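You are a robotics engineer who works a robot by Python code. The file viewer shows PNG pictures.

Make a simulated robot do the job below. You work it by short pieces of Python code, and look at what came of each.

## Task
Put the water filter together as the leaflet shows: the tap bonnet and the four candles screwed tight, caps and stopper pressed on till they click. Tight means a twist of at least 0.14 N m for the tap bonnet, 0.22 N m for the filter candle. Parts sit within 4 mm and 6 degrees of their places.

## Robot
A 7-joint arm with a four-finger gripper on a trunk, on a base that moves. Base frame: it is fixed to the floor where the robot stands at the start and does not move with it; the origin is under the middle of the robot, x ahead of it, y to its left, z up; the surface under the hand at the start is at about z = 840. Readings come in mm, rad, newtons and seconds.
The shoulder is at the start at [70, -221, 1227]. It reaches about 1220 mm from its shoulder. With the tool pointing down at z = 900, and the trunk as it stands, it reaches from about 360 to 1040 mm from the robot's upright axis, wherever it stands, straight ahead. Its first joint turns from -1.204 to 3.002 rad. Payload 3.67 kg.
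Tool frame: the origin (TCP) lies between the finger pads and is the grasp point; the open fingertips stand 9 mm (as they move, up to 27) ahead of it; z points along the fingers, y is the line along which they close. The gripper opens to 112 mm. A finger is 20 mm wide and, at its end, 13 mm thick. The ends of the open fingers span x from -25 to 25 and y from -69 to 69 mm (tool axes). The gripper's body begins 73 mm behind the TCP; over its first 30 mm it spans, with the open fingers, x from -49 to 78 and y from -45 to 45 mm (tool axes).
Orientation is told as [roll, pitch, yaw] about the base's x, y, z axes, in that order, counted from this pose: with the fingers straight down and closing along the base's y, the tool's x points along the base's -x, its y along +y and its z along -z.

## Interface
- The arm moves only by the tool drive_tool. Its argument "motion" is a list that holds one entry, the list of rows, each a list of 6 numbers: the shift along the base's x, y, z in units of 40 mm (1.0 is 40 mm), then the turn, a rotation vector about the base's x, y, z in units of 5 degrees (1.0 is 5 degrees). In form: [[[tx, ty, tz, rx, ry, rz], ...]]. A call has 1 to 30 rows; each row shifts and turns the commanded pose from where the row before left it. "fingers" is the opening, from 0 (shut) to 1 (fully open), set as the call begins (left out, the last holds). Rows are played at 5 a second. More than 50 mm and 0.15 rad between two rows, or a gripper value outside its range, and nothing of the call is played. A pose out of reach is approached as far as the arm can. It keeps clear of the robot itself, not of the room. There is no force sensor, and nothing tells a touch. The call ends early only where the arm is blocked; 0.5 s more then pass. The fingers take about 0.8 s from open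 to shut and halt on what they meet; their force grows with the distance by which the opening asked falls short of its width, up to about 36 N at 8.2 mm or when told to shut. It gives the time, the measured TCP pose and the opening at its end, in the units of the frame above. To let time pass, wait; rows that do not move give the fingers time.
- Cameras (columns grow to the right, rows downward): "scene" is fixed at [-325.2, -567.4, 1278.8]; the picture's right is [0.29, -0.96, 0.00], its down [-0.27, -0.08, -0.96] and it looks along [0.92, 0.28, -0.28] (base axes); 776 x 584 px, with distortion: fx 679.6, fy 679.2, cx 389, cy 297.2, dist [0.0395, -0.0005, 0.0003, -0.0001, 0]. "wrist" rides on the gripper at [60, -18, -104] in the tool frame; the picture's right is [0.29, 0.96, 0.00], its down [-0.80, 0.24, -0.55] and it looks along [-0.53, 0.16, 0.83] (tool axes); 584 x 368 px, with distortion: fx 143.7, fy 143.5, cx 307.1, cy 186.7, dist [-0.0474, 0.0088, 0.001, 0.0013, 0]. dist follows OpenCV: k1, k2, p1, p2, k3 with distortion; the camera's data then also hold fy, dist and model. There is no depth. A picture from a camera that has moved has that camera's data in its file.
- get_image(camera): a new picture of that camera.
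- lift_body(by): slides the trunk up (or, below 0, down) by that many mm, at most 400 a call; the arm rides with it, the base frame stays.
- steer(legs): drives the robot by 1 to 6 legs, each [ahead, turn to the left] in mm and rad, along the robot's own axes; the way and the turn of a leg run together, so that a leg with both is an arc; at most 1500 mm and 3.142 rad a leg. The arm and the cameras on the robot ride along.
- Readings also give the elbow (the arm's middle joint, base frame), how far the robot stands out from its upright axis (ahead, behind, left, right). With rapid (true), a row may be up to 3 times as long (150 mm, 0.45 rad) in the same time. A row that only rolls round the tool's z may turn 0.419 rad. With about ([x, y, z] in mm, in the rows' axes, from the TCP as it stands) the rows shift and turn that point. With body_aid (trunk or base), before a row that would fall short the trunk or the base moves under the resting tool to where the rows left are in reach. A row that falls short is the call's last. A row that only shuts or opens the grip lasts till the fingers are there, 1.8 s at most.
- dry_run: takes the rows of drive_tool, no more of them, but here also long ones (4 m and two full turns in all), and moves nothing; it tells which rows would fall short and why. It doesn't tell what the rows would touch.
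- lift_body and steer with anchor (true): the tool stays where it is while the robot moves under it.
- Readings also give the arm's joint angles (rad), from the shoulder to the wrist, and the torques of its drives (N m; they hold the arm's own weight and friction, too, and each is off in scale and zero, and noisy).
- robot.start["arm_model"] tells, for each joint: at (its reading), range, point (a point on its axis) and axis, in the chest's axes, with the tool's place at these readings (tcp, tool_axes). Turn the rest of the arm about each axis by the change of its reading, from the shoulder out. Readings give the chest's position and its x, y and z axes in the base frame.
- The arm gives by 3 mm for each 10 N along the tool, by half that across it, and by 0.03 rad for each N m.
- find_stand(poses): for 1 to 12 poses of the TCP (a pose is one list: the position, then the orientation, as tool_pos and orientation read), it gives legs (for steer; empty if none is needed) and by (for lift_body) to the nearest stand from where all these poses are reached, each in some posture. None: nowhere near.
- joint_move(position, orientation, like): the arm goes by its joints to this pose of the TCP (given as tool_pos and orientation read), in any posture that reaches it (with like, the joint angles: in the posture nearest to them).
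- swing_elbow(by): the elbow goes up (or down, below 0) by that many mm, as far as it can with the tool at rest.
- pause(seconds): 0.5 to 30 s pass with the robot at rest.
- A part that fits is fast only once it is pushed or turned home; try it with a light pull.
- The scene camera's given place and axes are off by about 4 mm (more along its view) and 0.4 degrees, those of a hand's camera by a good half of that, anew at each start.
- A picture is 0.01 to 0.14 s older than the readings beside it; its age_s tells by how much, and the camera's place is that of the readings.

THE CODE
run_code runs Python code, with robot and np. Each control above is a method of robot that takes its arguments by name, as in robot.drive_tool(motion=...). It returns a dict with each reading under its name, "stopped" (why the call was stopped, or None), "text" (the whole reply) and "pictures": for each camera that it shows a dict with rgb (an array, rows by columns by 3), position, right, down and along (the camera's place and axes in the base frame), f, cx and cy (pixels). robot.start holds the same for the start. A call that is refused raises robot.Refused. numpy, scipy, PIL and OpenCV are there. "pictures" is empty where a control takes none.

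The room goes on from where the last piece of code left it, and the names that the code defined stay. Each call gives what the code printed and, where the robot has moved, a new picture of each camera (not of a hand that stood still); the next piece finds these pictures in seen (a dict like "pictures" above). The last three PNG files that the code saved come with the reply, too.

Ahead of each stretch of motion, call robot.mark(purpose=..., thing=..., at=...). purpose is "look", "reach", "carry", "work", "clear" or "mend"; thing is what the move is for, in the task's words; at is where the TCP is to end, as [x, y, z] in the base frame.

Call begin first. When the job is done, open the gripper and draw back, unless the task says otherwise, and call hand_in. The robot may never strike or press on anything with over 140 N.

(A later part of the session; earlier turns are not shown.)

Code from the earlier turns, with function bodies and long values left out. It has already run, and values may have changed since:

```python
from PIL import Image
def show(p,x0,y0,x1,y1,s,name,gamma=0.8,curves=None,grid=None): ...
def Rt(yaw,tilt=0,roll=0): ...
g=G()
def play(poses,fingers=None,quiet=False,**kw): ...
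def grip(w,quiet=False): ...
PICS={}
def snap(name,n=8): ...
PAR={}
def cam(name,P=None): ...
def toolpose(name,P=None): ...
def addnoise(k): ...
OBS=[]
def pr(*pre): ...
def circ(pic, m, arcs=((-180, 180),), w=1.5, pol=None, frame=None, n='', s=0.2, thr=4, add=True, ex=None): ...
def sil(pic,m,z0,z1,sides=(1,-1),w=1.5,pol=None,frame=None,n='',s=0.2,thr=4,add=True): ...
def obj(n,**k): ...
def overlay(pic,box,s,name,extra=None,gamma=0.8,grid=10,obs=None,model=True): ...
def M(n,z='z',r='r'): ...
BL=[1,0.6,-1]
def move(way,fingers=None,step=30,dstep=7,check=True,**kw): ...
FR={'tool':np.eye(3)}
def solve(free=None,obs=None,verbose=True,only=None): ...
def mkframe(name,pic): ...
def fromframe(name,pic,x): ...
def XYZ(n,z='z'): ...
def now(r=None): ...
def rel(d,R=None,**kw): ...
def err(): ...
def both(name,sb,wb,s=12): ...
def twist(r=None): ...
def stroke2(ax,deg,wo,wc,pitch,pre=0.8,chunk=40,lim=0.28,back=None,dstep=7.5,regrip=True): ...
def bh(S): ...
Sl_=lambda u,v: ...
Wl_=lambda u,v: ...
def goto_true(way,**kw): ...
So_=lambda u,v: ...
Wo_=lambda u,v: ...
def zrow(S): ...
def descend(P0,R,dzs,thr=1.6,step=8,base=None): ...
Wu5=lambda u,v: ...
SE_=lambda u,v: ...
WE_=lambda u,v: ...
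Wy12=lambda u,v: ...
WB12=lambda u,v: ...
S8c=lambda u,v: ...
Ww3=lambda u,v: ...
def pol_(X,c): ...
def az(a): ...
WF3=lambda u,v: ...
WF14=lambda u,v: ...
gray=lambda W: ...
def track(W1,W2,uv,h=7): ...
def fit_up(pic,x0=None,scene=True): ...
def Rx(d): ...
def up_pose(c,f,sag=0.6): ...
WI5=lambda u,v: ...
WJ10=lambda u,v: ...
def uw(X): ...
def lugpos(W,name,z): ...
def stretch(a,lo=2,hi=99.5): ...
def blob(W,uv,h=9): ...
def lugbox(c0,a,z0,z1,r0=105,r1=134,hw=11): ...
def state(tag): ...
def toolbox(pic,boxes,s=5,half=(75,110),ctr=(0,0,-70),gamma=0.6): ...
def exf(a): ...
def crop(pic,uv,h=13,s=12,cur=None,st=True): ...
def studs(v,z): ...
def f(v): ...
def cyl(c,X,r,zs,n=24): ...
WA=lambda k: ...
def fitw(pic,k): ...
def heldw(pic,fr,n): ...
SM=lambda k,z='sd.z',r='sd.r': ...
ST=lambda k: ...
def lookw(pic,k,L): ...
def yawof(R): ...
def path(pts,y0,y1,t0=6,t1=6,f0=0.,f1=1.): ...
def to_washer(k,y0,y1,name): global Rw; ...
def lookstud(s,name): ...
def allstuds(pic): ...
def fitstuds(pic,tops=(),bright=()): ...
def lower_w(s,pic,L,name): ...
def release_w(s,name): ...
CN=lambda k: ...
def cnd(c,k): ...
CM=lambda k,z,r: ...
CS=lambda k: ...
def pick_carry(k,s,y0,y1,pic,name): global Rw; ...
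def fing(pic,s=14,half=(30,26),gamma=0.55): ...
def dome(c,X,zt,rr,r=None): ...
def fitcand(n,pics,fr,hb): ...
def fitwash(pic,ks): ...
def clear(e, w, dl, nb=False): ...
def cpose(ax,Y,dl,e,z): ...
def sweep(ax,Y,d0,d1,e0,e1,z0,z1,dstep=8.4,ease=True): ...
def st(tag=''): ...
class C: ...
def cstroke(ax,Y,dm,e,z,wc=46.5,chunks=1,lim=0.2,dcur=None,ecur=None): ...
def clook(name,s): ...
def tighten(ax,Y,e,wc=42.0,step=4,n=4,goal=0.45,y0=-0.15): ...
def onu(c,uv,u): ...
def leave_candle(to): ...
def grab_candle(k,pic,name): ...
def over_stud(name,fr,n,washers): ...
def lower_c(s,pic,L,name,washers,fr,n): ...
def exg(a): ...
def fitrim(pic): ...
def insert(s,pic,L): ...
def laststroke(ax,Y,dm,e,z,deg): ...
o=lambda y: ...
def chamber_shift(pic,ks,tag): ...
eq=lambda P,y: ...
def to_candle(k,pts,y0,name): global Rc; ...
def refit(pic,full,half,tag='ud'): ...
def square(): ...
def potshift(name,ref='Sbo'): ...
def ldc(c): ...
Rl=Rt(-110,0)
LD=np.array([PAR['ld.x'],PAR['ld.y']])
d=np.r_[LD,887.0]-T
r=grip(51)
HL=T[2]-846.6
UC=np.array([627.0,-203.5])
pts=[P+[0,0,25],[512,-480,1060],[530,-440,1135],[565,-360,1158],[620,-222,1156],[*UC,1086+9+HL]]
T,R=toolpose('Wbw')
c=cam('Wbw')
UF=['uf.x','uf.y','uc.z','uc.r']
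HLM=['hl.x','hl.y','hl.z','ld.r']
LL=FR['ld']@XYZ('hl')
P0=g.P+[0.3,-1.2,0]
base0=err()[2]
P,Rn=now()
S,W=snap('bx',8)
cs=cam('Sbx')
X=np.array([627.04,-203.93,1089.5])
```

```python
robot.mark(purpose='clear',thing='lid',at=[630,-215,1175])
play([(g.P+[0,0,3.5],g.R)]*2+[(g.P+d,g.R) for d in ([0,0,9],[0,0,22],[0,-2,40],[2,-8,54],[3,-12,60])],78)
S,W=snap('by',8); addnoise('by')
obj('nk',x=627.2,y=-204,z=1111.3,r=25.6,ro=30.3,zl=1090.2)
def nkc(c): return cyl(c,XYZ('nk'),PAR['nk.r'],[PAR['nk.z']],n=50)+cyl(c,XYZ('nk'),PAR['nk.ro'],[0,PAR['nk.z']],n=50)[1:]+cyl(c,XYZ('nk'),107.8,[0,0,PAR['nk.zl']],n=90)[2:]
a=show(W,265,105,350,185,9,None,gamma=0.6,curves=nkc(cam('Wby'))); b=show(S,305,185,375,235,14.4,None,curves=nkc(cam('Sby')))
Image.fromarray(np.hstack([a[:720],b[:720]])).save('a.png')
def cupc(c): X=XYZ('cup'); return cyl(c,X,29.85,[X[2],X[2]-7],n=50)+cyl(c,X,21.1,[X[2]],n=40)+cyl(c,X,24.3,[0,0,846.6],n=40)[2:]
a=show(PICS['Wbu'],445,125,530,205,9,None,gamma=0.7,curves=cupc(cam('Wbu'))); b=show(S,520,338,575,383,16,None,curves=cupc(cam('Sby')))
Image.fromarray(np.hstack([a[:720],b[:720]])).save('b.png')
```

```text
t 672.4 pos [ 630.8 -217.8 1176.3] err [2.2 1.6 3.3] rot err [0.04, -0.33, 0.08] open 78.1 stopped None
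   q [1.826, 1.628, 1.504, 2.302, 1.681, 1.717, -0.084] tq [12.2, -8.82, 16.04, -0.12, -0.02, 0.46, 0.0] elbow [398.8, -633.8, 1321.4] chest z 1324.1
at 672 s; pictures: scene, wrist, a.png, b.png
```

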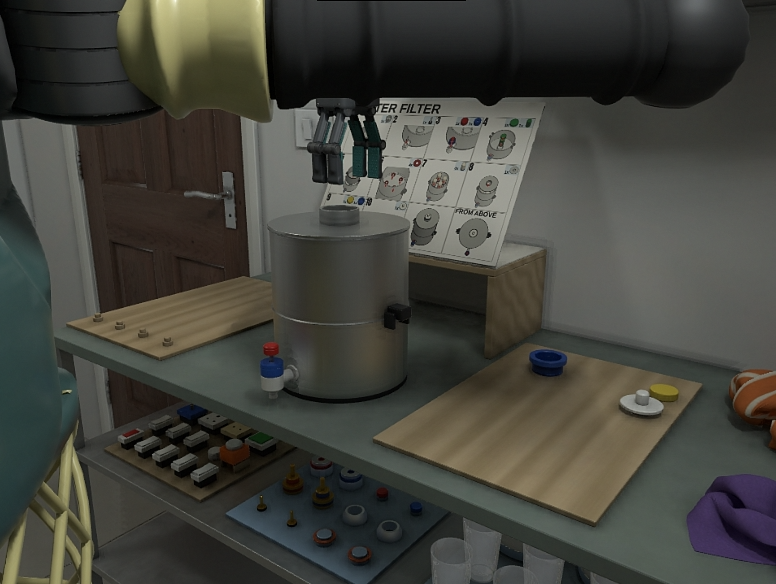

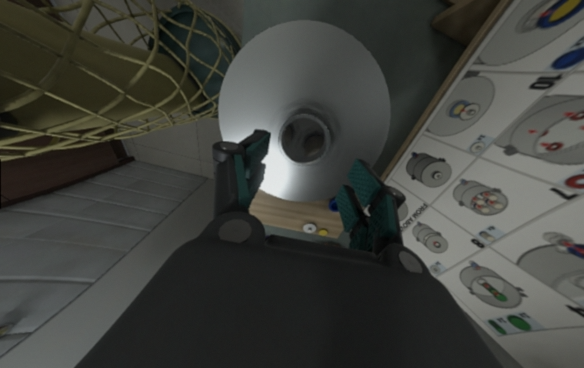

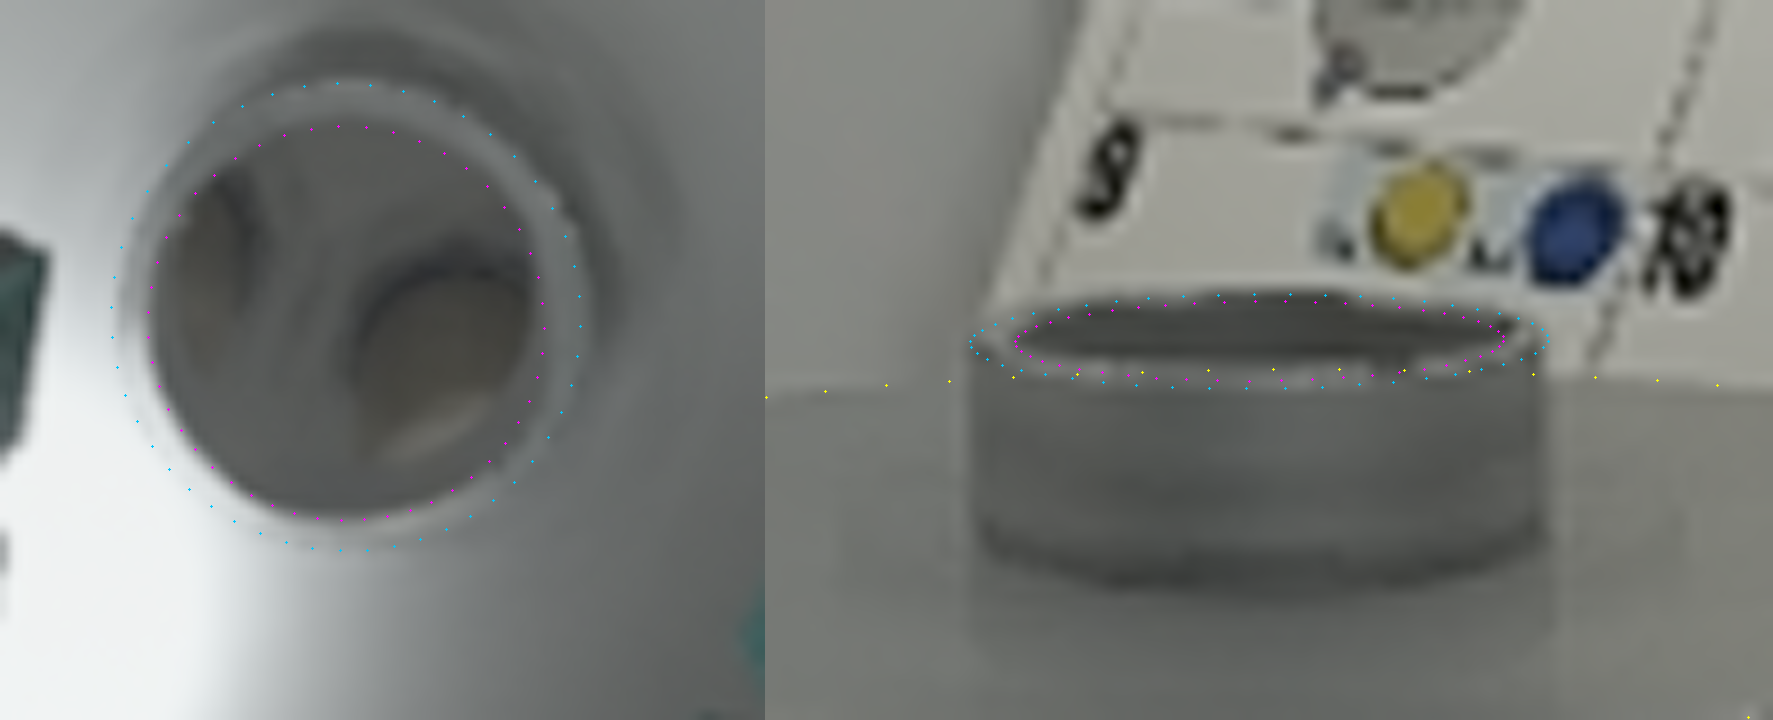

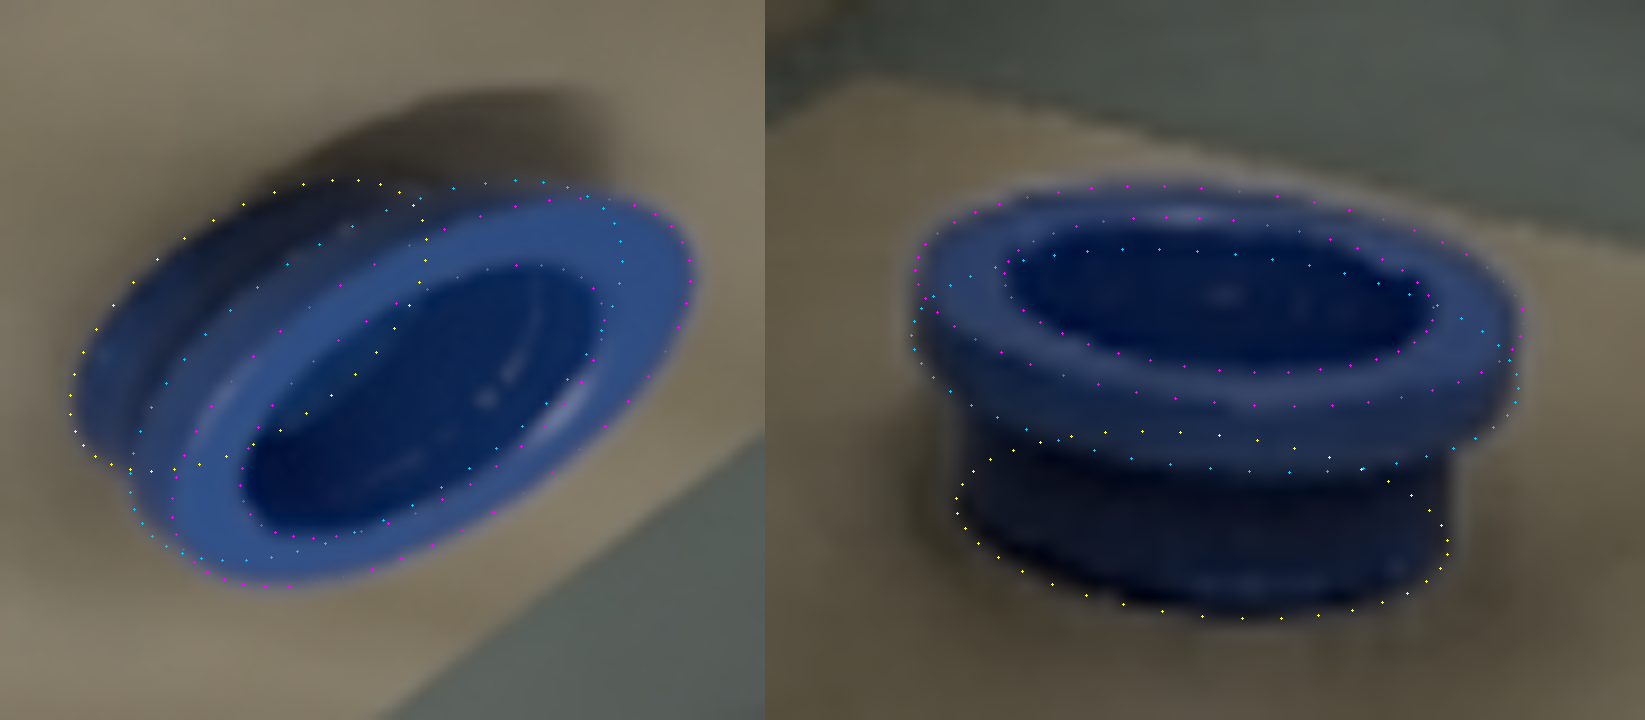

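```python
for it in range(2):
    circ('Wby',M('nk'),((100,260),),pol=1,w=1.5,n='nki',thr=2)
    circ('Wby',M('nk','zl','r')[:3]+['ld.r'],pol=None,w=2,n='nkl',thr=3,s=0.3,ex=lambda a:(a[:,1]>135)&~((a[:,0]>275)&(a[:,0]<330)))
    sil('Sby',['nk.x','nk.y','nk.ro'],1104,1111,n='nks',thr=2,pol=1)
    circ('Sby',M('nk'),((-60,60),),pol=1,w=1.5,n='nki',thr=2)
    circ('Sby',M('nk','zl','r')[:3]+['ld.r'],((90,140),(220,270)),pol=1,w=1.5,n='nkl',thr=2,s=0.3)
    solve(only=['by'],verbose=it==1)
pr('nk.','nbyp')
Ru=Rt(-25,0); CU=XYZ('cup')[:2]
robot.mark(purpose='reach',thing='blue cup',at=[726,-522,891])
pts=[[640,-310,1176],[668,-440,1110],[712,-512,985],[*CU,945],[*CU,918]]
goto_true(path(pts,-110,-25,t0=0,t1=0,f1=0.7),fingers=76,step=36)
S,W=snap('bz',6); addnoise('bz')
for it in range(2):
    circ('Wbz',M('cup','z','ri'),pol=1,w=2,n='cupi',thr=2); circ('Wbz',M('cup'),((110,250),),pol=BL,w=2,n='cupo',thr=2); solve(only=['bz'],verbose=it==1)
pr('cup.'); T,R=toolpose('Wbz'); print(R.T@(XYZ('cup')-T))
show(W,240,100,380,220,7,'a.png',gamma=0.7,curves=cupc(cam('Wbz')))
```

```text
Wby:nki 0.53; Wby:nkl 0.33; Sby:nks 0.09; Sby:nki 0.27; Sby:nkl 0.14
nk.x=627.95±0.50  nk.y=-203.43±0.25  nk.z=1112.73±0.36  nk.r=26.33±0.21  nk.ro=30.35±0.16  nk.zl=1090.02±0.40
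nbyp0=-0.11±0.47  nbyp1=0.47±0.30  nbyp2=0.40±0.36
t 676.9 pos [ 724.2 -518.6  921.1] err [0.6 5.4 6.4] rot err [0.13, -0.6, -0.12] open 75.7 stopped None
   q [1.707, 1.857, 1.133, 1.852, 1.417, 1.276, -2.217] tq [5.98, -5.73, 17.69, 1.87, -0.01, 0.19, 0.01] elbow [286.2, -674.0, 1297.5] chest z 1330.5
Wbz:cupi 0.31; Wbz:cupo 0.15
cup.x=725.88±0.21  cup.y=-522.41±0.18  cup.z=871.57±0.38  cup.r=29.99±0.09  cup.ri=21.06±0.07  cup.rb=24.29±0.17
[-3.1 -3.  49. ]
at 677 s; pictures: scene, wrist, a.png
```

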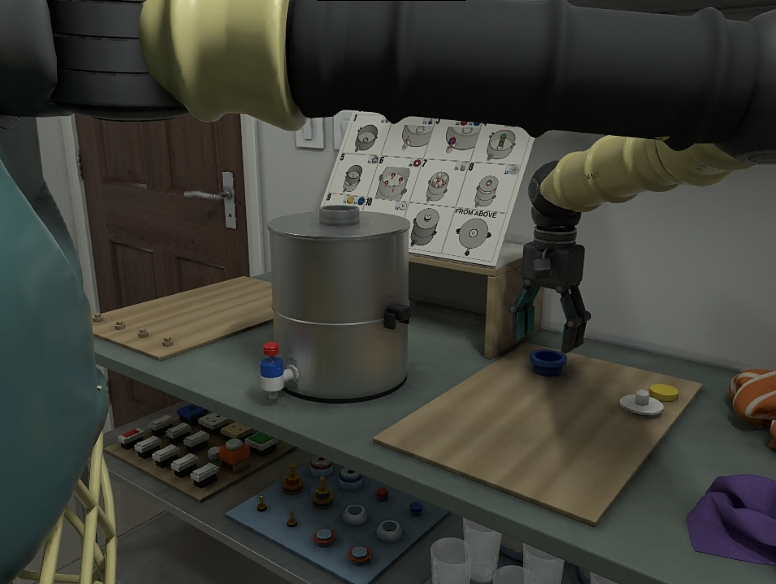

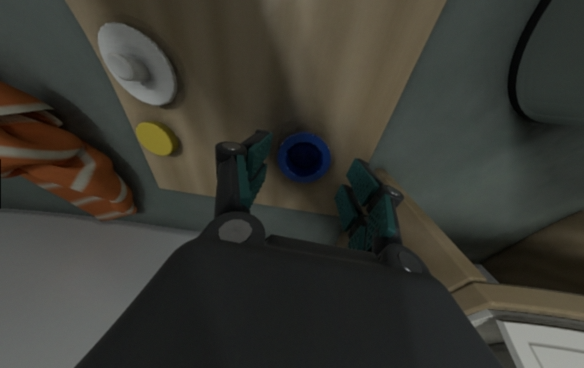

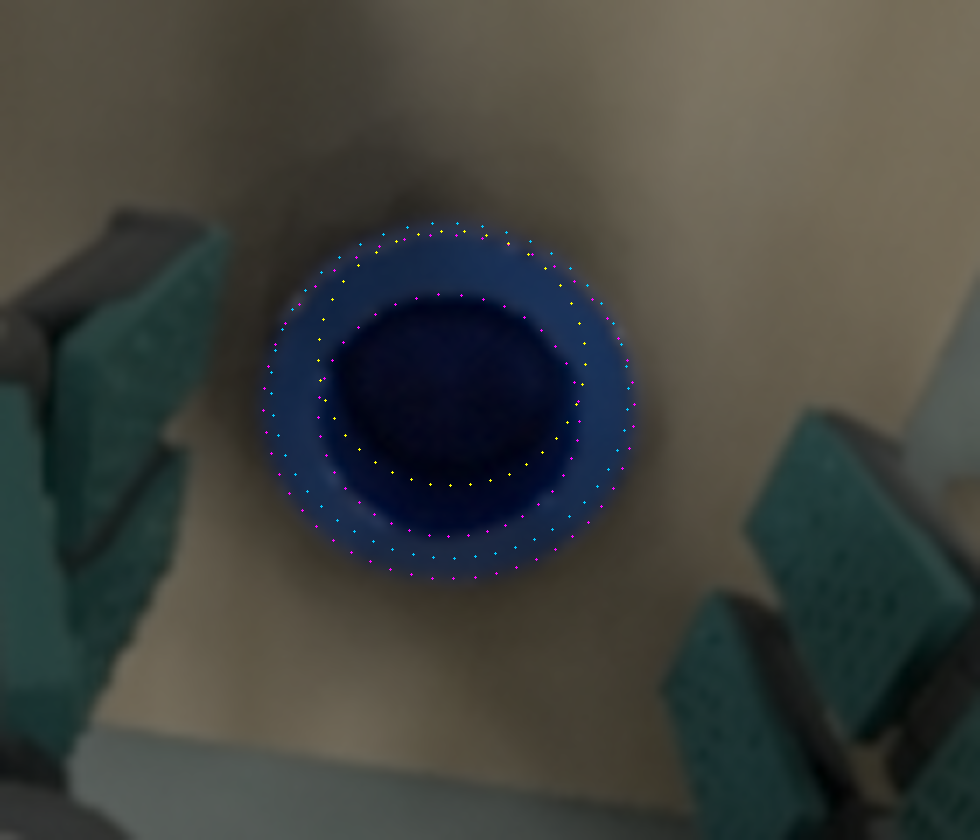

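```python
CU=XYZ('cup')[:2]; ZT=871.8
T,R=toolpose('Wbz'); d=np.r_[CU,ZT-6.3+25.2]-T; print(d)
move([(g.P+[d[0],d[1],-12],g.R),(g.P+d,g.R)],step=14)
P,Rn=now(); e=np.r_[CU,ZT-6.3+25.2]-P; print('left',e)
if abs(e[2])>1.3 or np.hypot(*e[:2])>2: rel(e,quiet=True)
r=grip(53.5)
S,W=snap('ca',6); addnoise('ca'); T,R=toolpose('Wca'); print(R.T@(XYZ('cup')-T))
a=show(W,265,125,350,205,9,None,gamma=0.7,curves=cupc(cam('Wca'))); b=show(S,515,335,585,385,14.4,None,gamma=0.6)
Image.fromarray(np.hstack([a[:720],b[:720]])).save('a.png')
```

```text
[  2.   -3.9 -29.9]
t 678.8 pos [ 726.2 -524.7  887.1] err [0.6 3.1 2.3] rot err [0.3, -0.53, -0.17] open 75.7 stopped None
   q [1.698, 1.831, 1.066, 1.798, 1.426, 1.197, -2.241] tq [5.99, -6.11, 17.36, 3.16, 0.02, 0.38, 0.03] elbow [297.2, -669.5, 1297.9] chest z 1330.7
left [-0.3  2.3  3.6]
t 681.2 pos [ 725.9 -522.5  891.7] err [0.6 3.  3.3] rot err [0.1, -0.29, -0.2] open 57.5 stopped None
   q [1.7, 1.827, 1.07, 1.792, 1.431, 1.208, -2.243] tq [4.04, -4.47, 16.61, 1.54, -0.21, 0.17, 0.11] elbow [301.5, -668.6, 1298.2] chest z 1330.1
[ 0.2 -0.  20.2]
at 681 s; pictures: scene, wrist, a.png
```

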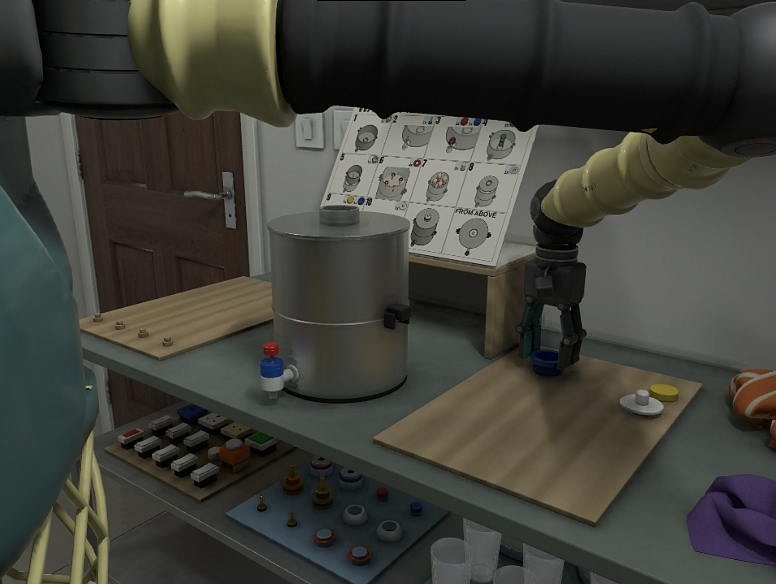

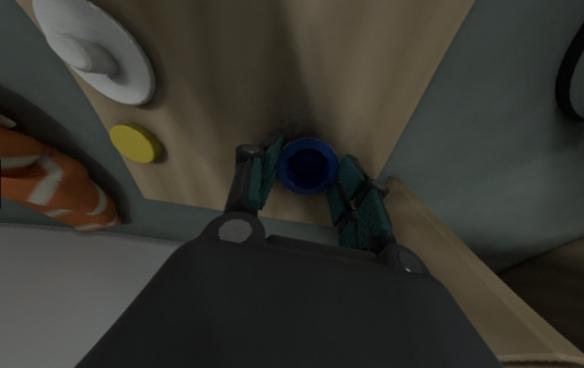

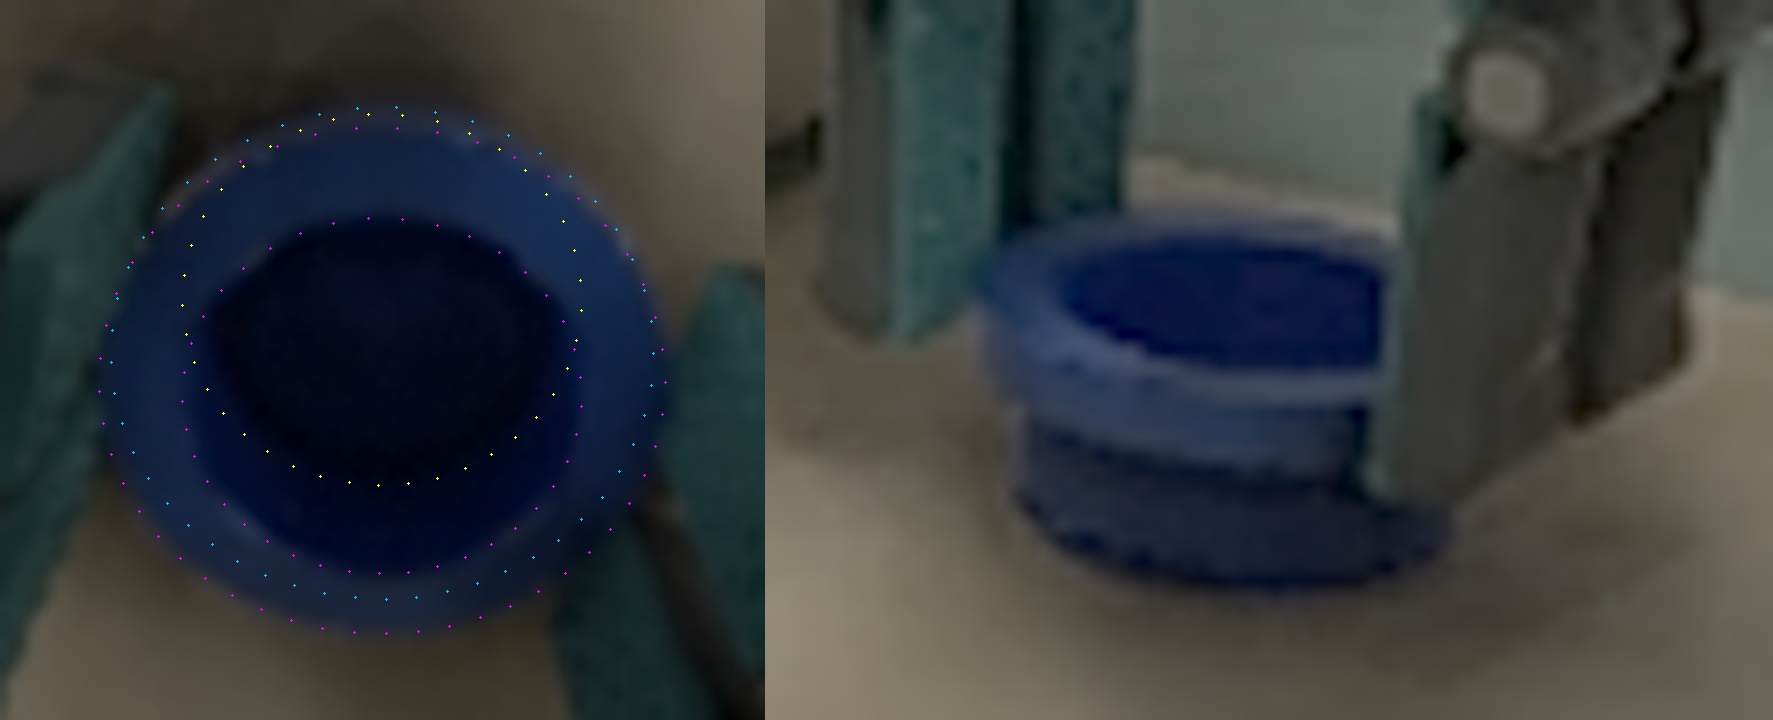

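```python
NK=XYZ('nk'); LU=np.array([0.2,0,20.0])
robot.mark(purpose='carry',thing='blue cup',at=[628,-203,1141])
P=now()[0]
pts=[P+[0,0,25],[695,-500,1010],[655,-420,1140],[635,-310,1182],[NK[0],NK[1]-14,1182],[NK[0],NK[1],NK[2]+8+25+20]]
goto_true([(p,Ru) for p in pts],step=34)
S,W=snap('cb',8); addnoise('cb'); mkframe('cu','Wcb'); obj('hu',x=0,y=0,z=-20.0)
for it in range(3):
    circ('Wcb',['hu.x','hu.y','hu.z','cup.ri'],pol=1,w=2,n='hui',thr=2,frame='cu')
    circ('Wcb',['hu.x','hu.y','hu.z','cup.r'],((150,215),),pol=BL,w=2,n='huo',thr=2,frame='cu')
    circ('Scb',['hu.x','hu.y',('hu.z',-25.0),'cup.rb'],((-70,70),),pol=BL,w=2.5,n='hub',thr=2,frame='cu')
    sil('Scb',['hu.x','hu.y','cup.rb'],PAR['hu.z']-23,PAR['hu.z']-14,pol=BL,w=2.5,n='hus',thr=2,frame='cu')
    circ('Wcb',M('nk','zl','r')[:3]+['ld.r'],pol=None,w=2,n='nkl',thr=3,s=0.3,ex=lambda a:(a[:,1]>135))
    solve(only=['cb'],verbose=it==2)
LU=FR['cu']@XYZ('hu'); X=fromframe('cu','Wcb',XYZ('hu')); print(LU,'cup top',X,'neck',XYZ('nk')); pr('ncbp')
ob=[o for o in OBS if o['pic'][1:]=='cb']
a=overlay('Wcb',(200,10,420,210),3.6,None,gamma=0.6,obs=ob); b=overlay('Scb',(305,170,375,230),12,None,obs=ob,extra=nkc(cam('Scb'))[:2])
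Image.fromarray(np.hstack([a[:720],b[:720]])).save('a.png')
```

```text
t 685.6 pos [ 629.  -206.1 1165.4] err [1.7 0.3 3. ] rot err [0.22, -0.14, 0.25] open 57.5 stopped None
   q [1.845, 1.609, 1.449, 2.311, 1.665, 1.684, -1.545] tq [13.6, -8.58, 16.15, -0.52, 0.16, 0.44, -0.09] elbow [402.5, -628.3, 1327.4] chest z 1326.4
Wcb:hui 0.31; Wcb:huo 0.07; Scb:hub 0.23; Scb:hus 0.26; Wcb:nkl 0.25
[ 0.3  0.3 20.9] cup top [ 629.  -204.9 1144.7] neck [ 627.6 -203.7 1112.8]
ncbp0=0.10±0.36  ncbp1=0.79±0.23  ncbp2=0.18±0.29
at 686 s; pictures: scene, wrist, a.png
```

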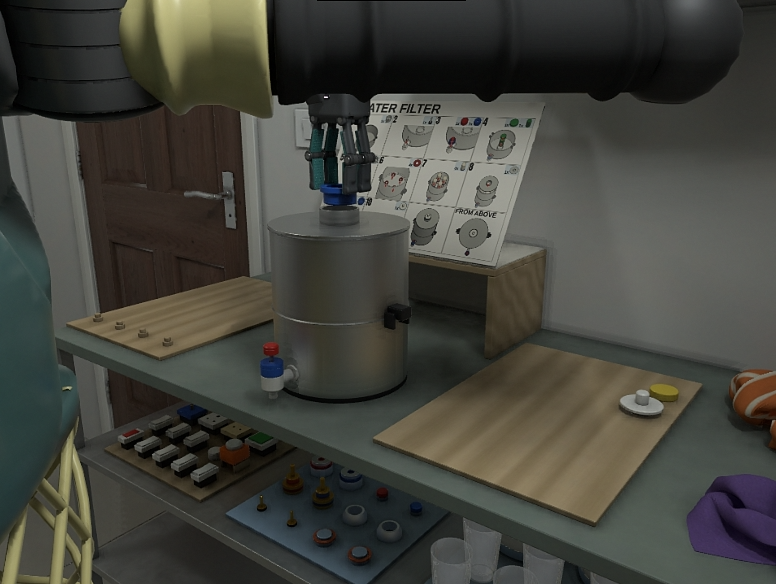

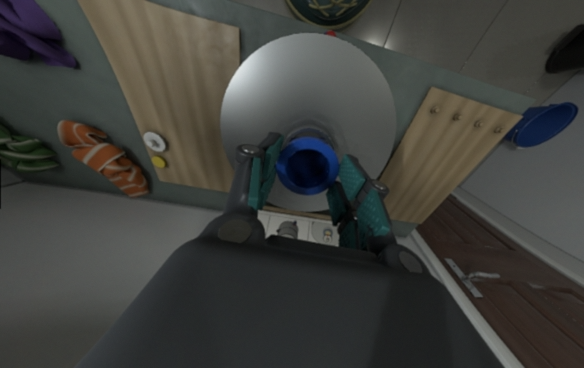

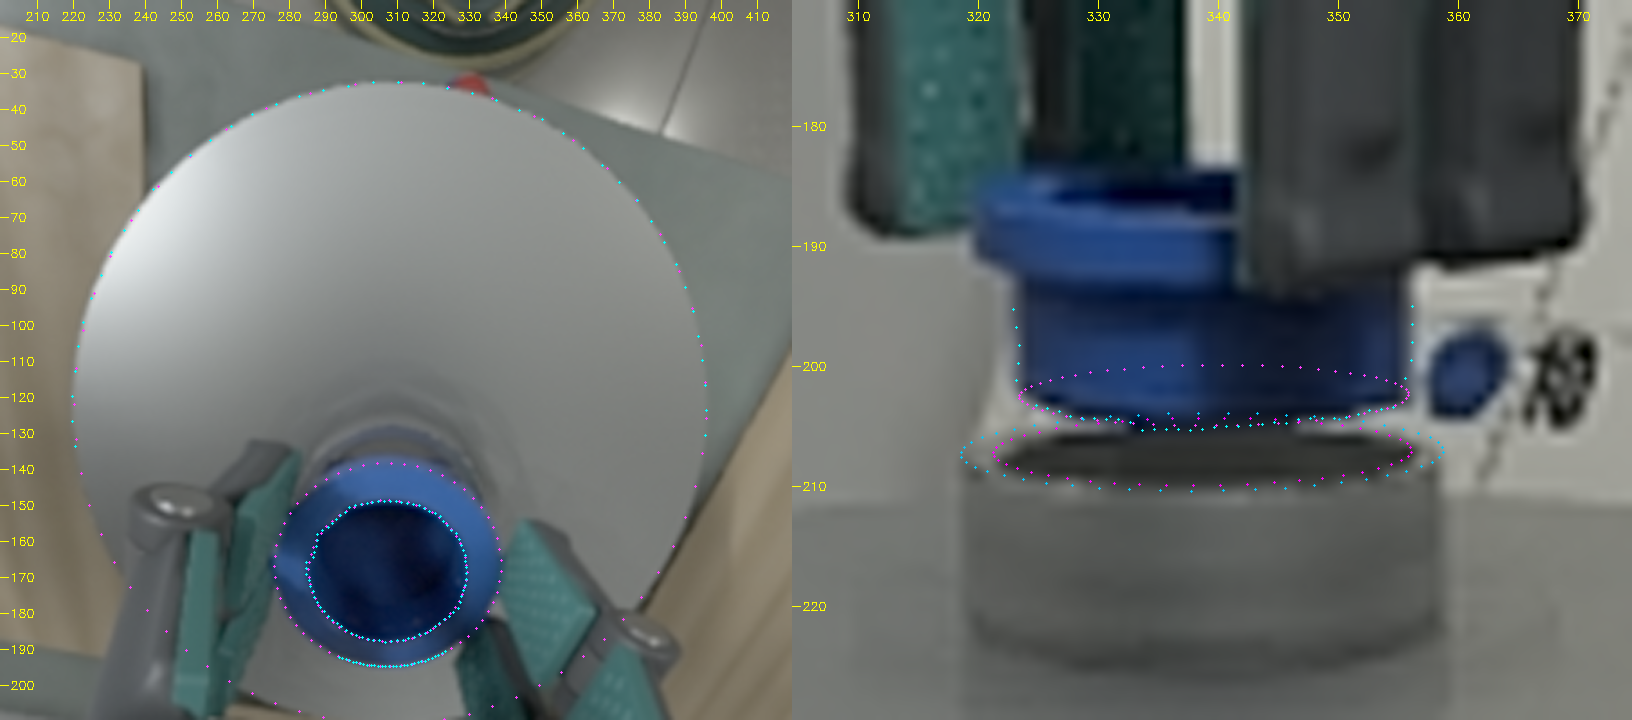

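```python
d=XYZ('nk')-X; P0=g.P+[d[0],d[1],0]; base0=err()[2]
rr=descend(P0,g.R,[-5,-13,-21,-24.5,-27,-29],thr=1.7,step=6,base=base0)
P,Rn=now(); print('cup top',P+Rn@LU)
S,W=snap('cc',8); addnoise('cc')
show(S,305,170,375,230,12,'a.png',grid=10)
```

```text
-5 pos [ 626.7 -203.4 1160. ] err [0.8 1.8 2.6] give -0.4 rot [0.19, -0.1, 0.23] tq [14.43, -8.32, 17.12, -0.56, 0.09, 0.39, -0.01] 57.5 None
-13 pos [ 626.9 -203.2 1152.5] err [1.  2.1 3.1] give 0.1 rot [0.21, -0.07, 0.25] tq [13.03, -6.96, 16.23, -0.54, -0.04, 0.34, -0.15] 57.5 None
-21 pos [ 627.5 -203.3 1144.6] err [1.6 2.  3.2] give 0.2 rot [0.19, -0.06, 0.28] tq [13.08, -8.8, 17.08, 0.3, -0.08, 0.29, 0.0] 57.5 None
-24.5 pos [ 627.7 -202.4 1140.6] err [1.8 2.9 2.7] give -0.3 rot [0.21, -0.1, 0.26] tq [12.61, -8.23, 15.82, 0.15, 0.1, 0.25, -0.07] 57.5 None
-27 pos [ 627.  -203.2 1139.6] err [1.2 2.1 4.2] give 1.2 rot [0.3, -0.2, 0.28] tq [12.16, -8.54, 14.67, -0.58, 0.11, 0.84, 0.04] 57.5 None
-29 pos [ 627.  -203.2 1139.6] err [1.1 2.1 6.2] give 3.1 rot [0.3, -0.28, 0.21] tq [9.72, -8.29, 11.04, 2.09, 0.74, 0.51, -0.08] 57.5 None
cup top [ 626.9 -202.7 1118.7]
at 689 s; pictures: scene, wrist, a.png
```

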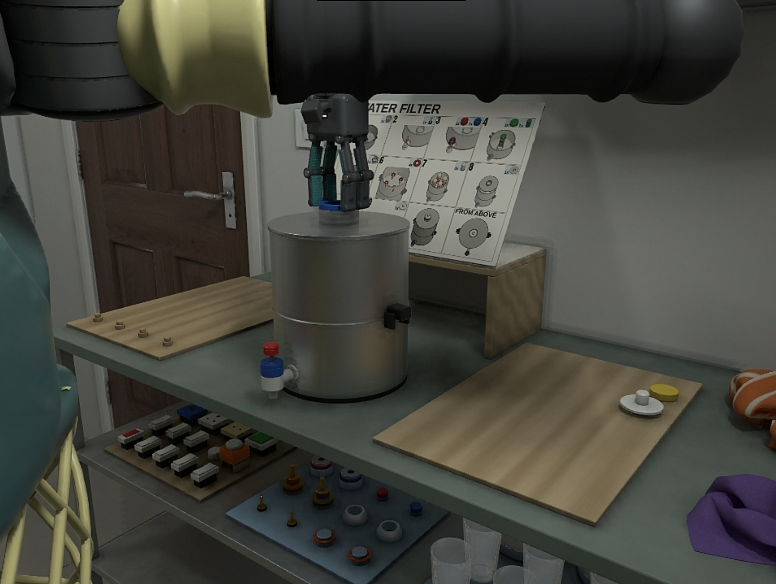

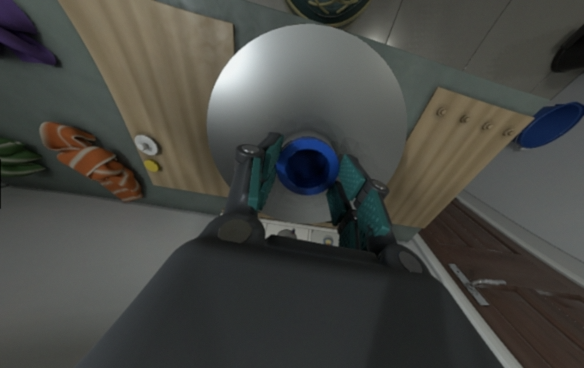

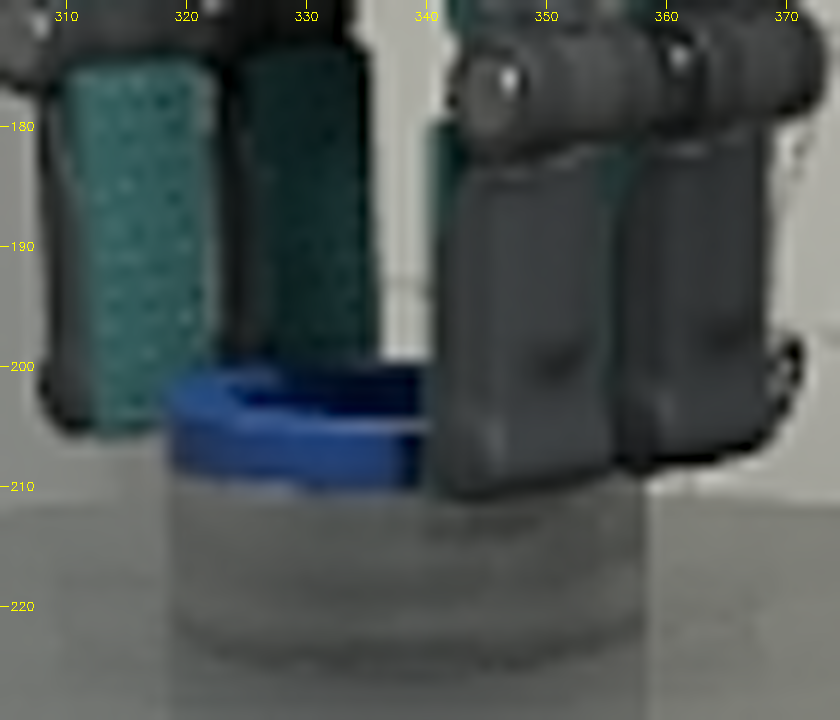

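```python
robot.mark(purpose='clear',thing='blue cup',at=[630,-212,1180])
play([(g.P+[0,0,3],g.R)]*2+[(g.P+d,g.R) for d in ([0,0,9],[0,0,22],[1,-3,36],[2,-8,44])],70)
S,W=snap('cd',8); addnoise('cd')
obj('cq',x=627.4,y=-203.6,z=1119.5)
obj('yp',x=677.7,y=-693.7,z=857.6,r=20.0); obj('so',x=619.2,y=-658.9,z=874.3,r=9.5,zd=859.3,rd=29.5,zb=855.5)
YEL=[-.5,-.5,1]
for it in range(3):
    w=2.5 if it==0 else 1.5
    circ('Wcd',['cq.x','cq.y','cq.z','cup.ri'],pol=1,w=w,n='cqi',thr=2); circ('Wcd',['cq.x','cq.y','cq.z','cup.r'],((120,240),),pol=BL,w=w,n='cqo',thr=2)
    circ('Scd',['cq.x','cq.y','cq.z','cup.r'],((100,260),),pol=BL,w=w,n='cqo',thr=2); sil('Scd',['cq.x','cq.y','cup.r'],1113,1118,pol=BL,w=w,n='cqs',thr=2)
    circ('Scd',['cq.x','cq.y','cq.z','cup.ri'],((-60,60),),pol=1,w=w,n='cqi',thr=2)
    for p in ('Wbz','Wca','Scd'):
        circ(p,M('yp'),((95,265),),pol=YEL,w=w+1,n='ypt',thr=2); circ(p,M('yp','zb'),((-60,85),) if p=='Scd' else ((-80,80),),pol=YEL,w=w+1,n='ypb',thr=2)
        circ(p,M('so','zd','rd'),((95,150),(215,265)),pol=-1,w=w+1,n='sod',thr=2); circ(p,['so.x','so.y','so.zb','so.rd'],((-70,70),),pol=-1,w=w+1,n='sob',thr=2)
    circ('Scd',M('so'),((110,250),),pol=-1,w=w,n='sok',thr=2)
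    solve(only=['cd','bz','ca'],verbose=it==2)
pr('cq','yp','so.')
a=overlay('Wcd',(265,110,350,190),9,None,gamma=0.6,obs=[o for o in OBS if o['pic']=='Wcd']); b=overlay('Scd',(305,180,375,230),14.4,None,obs=[o for o in OBS if o['pic']=='Scd'])
Image.fromarray(np.hstack([a[:720],b[:720]])).save('a.png')
a=overlay('Wbz',(85,10,195,170),4.5,None,gamma=0.6,obs=[o for o in OBS if o['pic']=='Wbz']); b=overlay('Scd',(610,375,690,425),14.4,None,obs=[o for o in OBS if o['pic']=='Scd'])
Image.fromarray(np.hstack([a[:720],b[:720]])).save('b.png')
```

```text
t 690.7 pos [ 629.2 -212.1 1181. ] err [1.3 1.2 3.6] rot err [0.37, -0.36, 0.19] open 70.1 stopped None
   q [1.878, 1.618, 1.452, 2.304, 1.686, 1.714, -1.557] tq [13.78, -9.18, 15.18, -0.81, 0.04, 0.39, 0.03] elbow [402.8, -631.5, 1328.0] chest z 1327.5
Wbz:cupi 0.30; Wbz:cupo 0.15; Wcd:cqi 0.23; Wcd:cqo 0.08; Scd:cqo 0.45; Scd:cqs 0.61; Scd:cqi 0.22; Wbz:ypt 0.16; Wbz:ypb 0.54; Wbz:sod 0.20; Wbz:sob 0.93; Wca:ypt 0.16; Wca:ypb 0.25; Wca:sod 0.13; Wca:sob 0.64; Scd:ypt 0.08; Scd:ypb 0.19; Scd:sod 0.13; Scd:sob 1.61; Scd:sok 0.09
cq.x=626.99±0.53  cq.y=-202.94±0.28  cq.z=1120.11±0.36
yp.x=679.23±0.30  yp.y=-694.35±0.27  yp.z=857.81±0.40  yp.r=18.99±0.11
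so.x=619.11±0.29  so.y=-659.99±0.24  so.z=874.97±0.60  so.r=7.28±0.86  so.zd=857.45±0.39  so.rd=28.56±0.10  so.zb=853.27±0.39
at 691 s; pictures: scene, wrist, a.png, b.png
```

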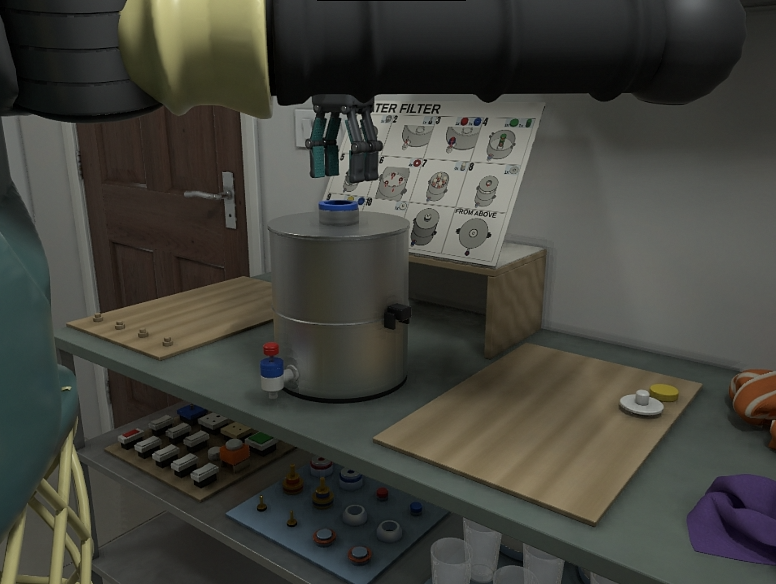

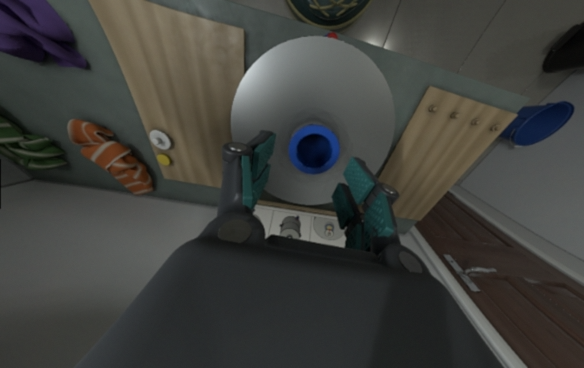

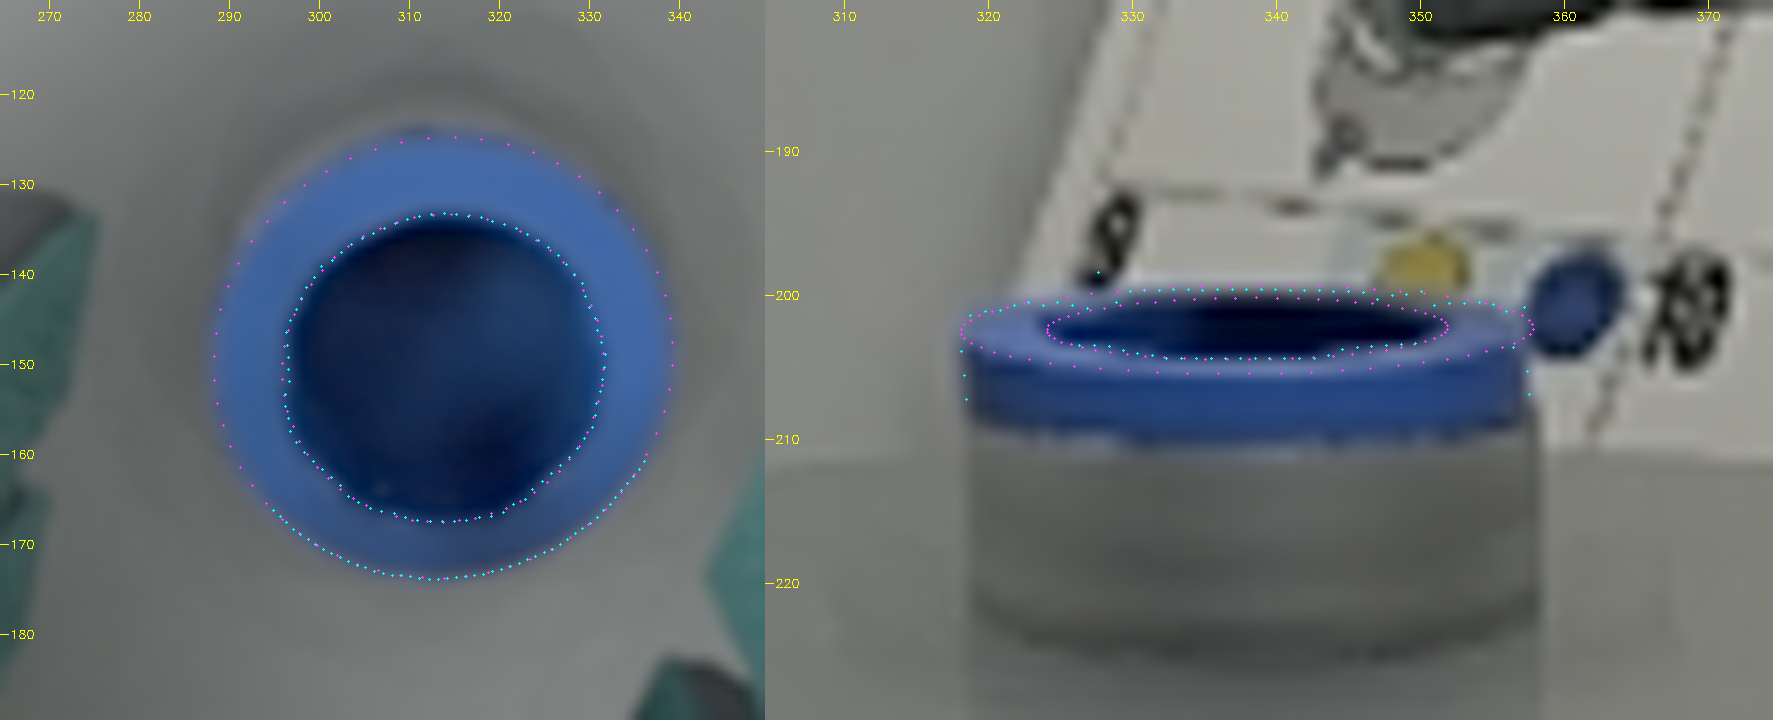

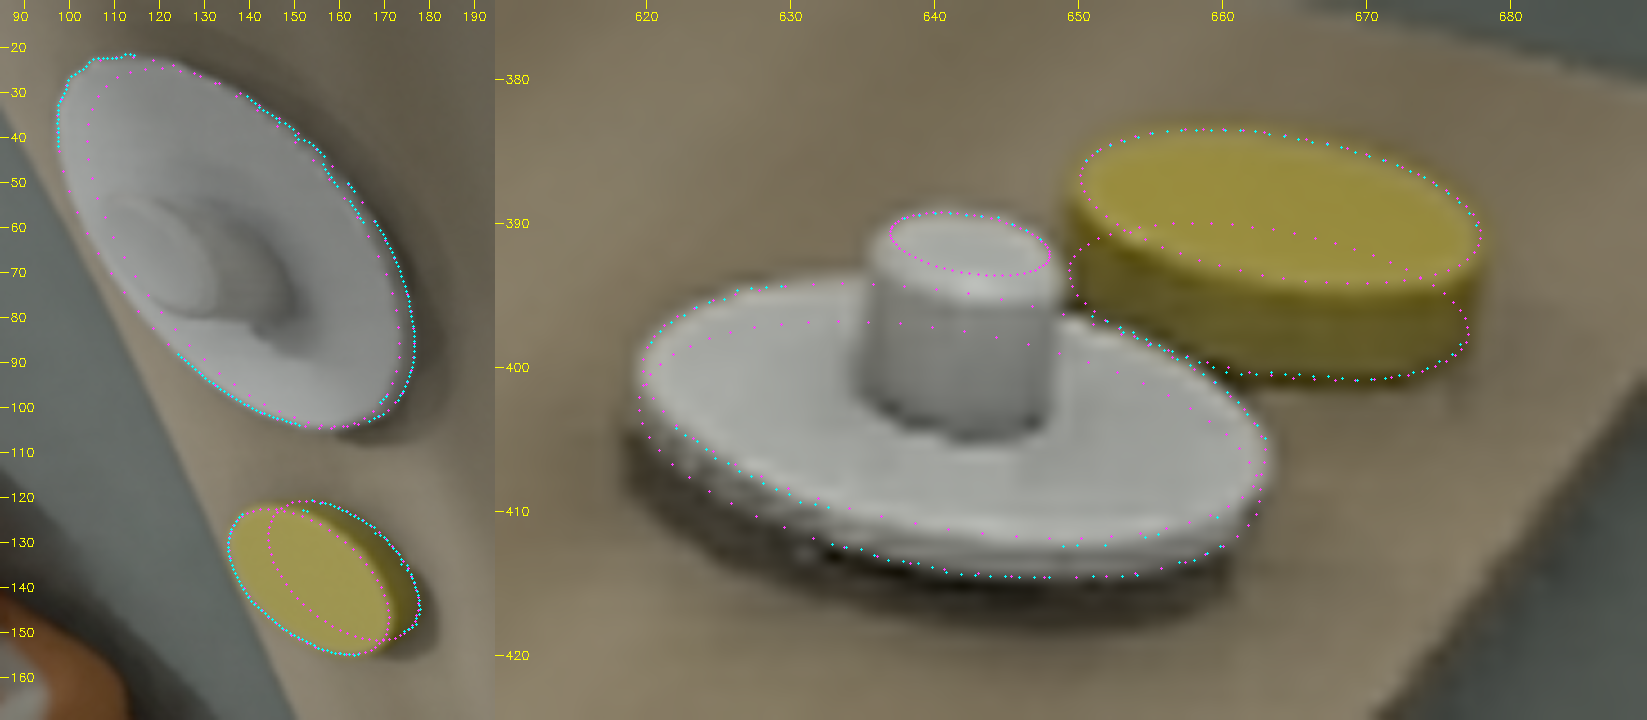

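```python
OBS[:]=[o for o in OBS if o['n'] not in('sob','sok')]
Ry=Rt(-30,0); YP=XYZ('yp')
robot.mark(purpose='reach',thing='yellow pad',at=[679,-694,880])
pts=[[636,-320,1178],[660,-560,1040],[677,-684,950],[*YP[:2],925],[*YP[:2],903]]
goto_true(path(pts,-25,-30,t0=0,t1=0),fingers=52,step=38)
S,W=snap('ce',6); addnoise('ce')
for it in range(2):
    circ('Wce',M('yp'),((95,265),),pol=YEL,w=2.5,n='ypt',thr=2); circ('Wce',M('yp','zb'),((-70,70),),pol=YEL,w=2.5,n='ypb',thr=2)
    circ('Wce',M('so','zd','rd'),pol=-1,w=3,n='sod',thr=2)
    solve(only=['ce'],verbose=it==1)
pr('yp','so.'); T,R=toolpose('Wce'); print(R.T@(XYZ('yp')-T))
overlay('Wce',(230,20,400,210),5,'a.png',gamma=0.7,obs=[o for o in OBS if o['pic']=='Wce'])
```

```text
t 695.2 pos [ 678.5 -691.8  903.7] err [0.6 3.7 4.3] rot err [-0.13, -0.58, -0.04] open 52.2 stopped None
   q [1.752, 2.037, 1.143, 1.688, 1.419, 1.297, -2.466] tq [-2.57, -8.44, 18.28, 2.75, 0.04, 0.29, 0.04] elbow [194.1, -685.6, 1274.4] chest z 1330.3
Wce:ypt 0.17; Wce:ypb 0.41; Wce:sod 0.23
yp.x=679.04±0.27  yp.y=-694.27±0.25  yp.z=857.95±0.39  yp.r=18.99±0.08
so.x=618.84±0.26  so.y=-660.01±0.22  so.z=874.97±0.60  so.r=7.28±0.86  so.zd=857.45±0.39  so.rd=28.62±0.09  so.zb=853.27±0.39
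[-0.7 -2.  45.1]
at 695 s; pictures: scene, wrist, a.png
```

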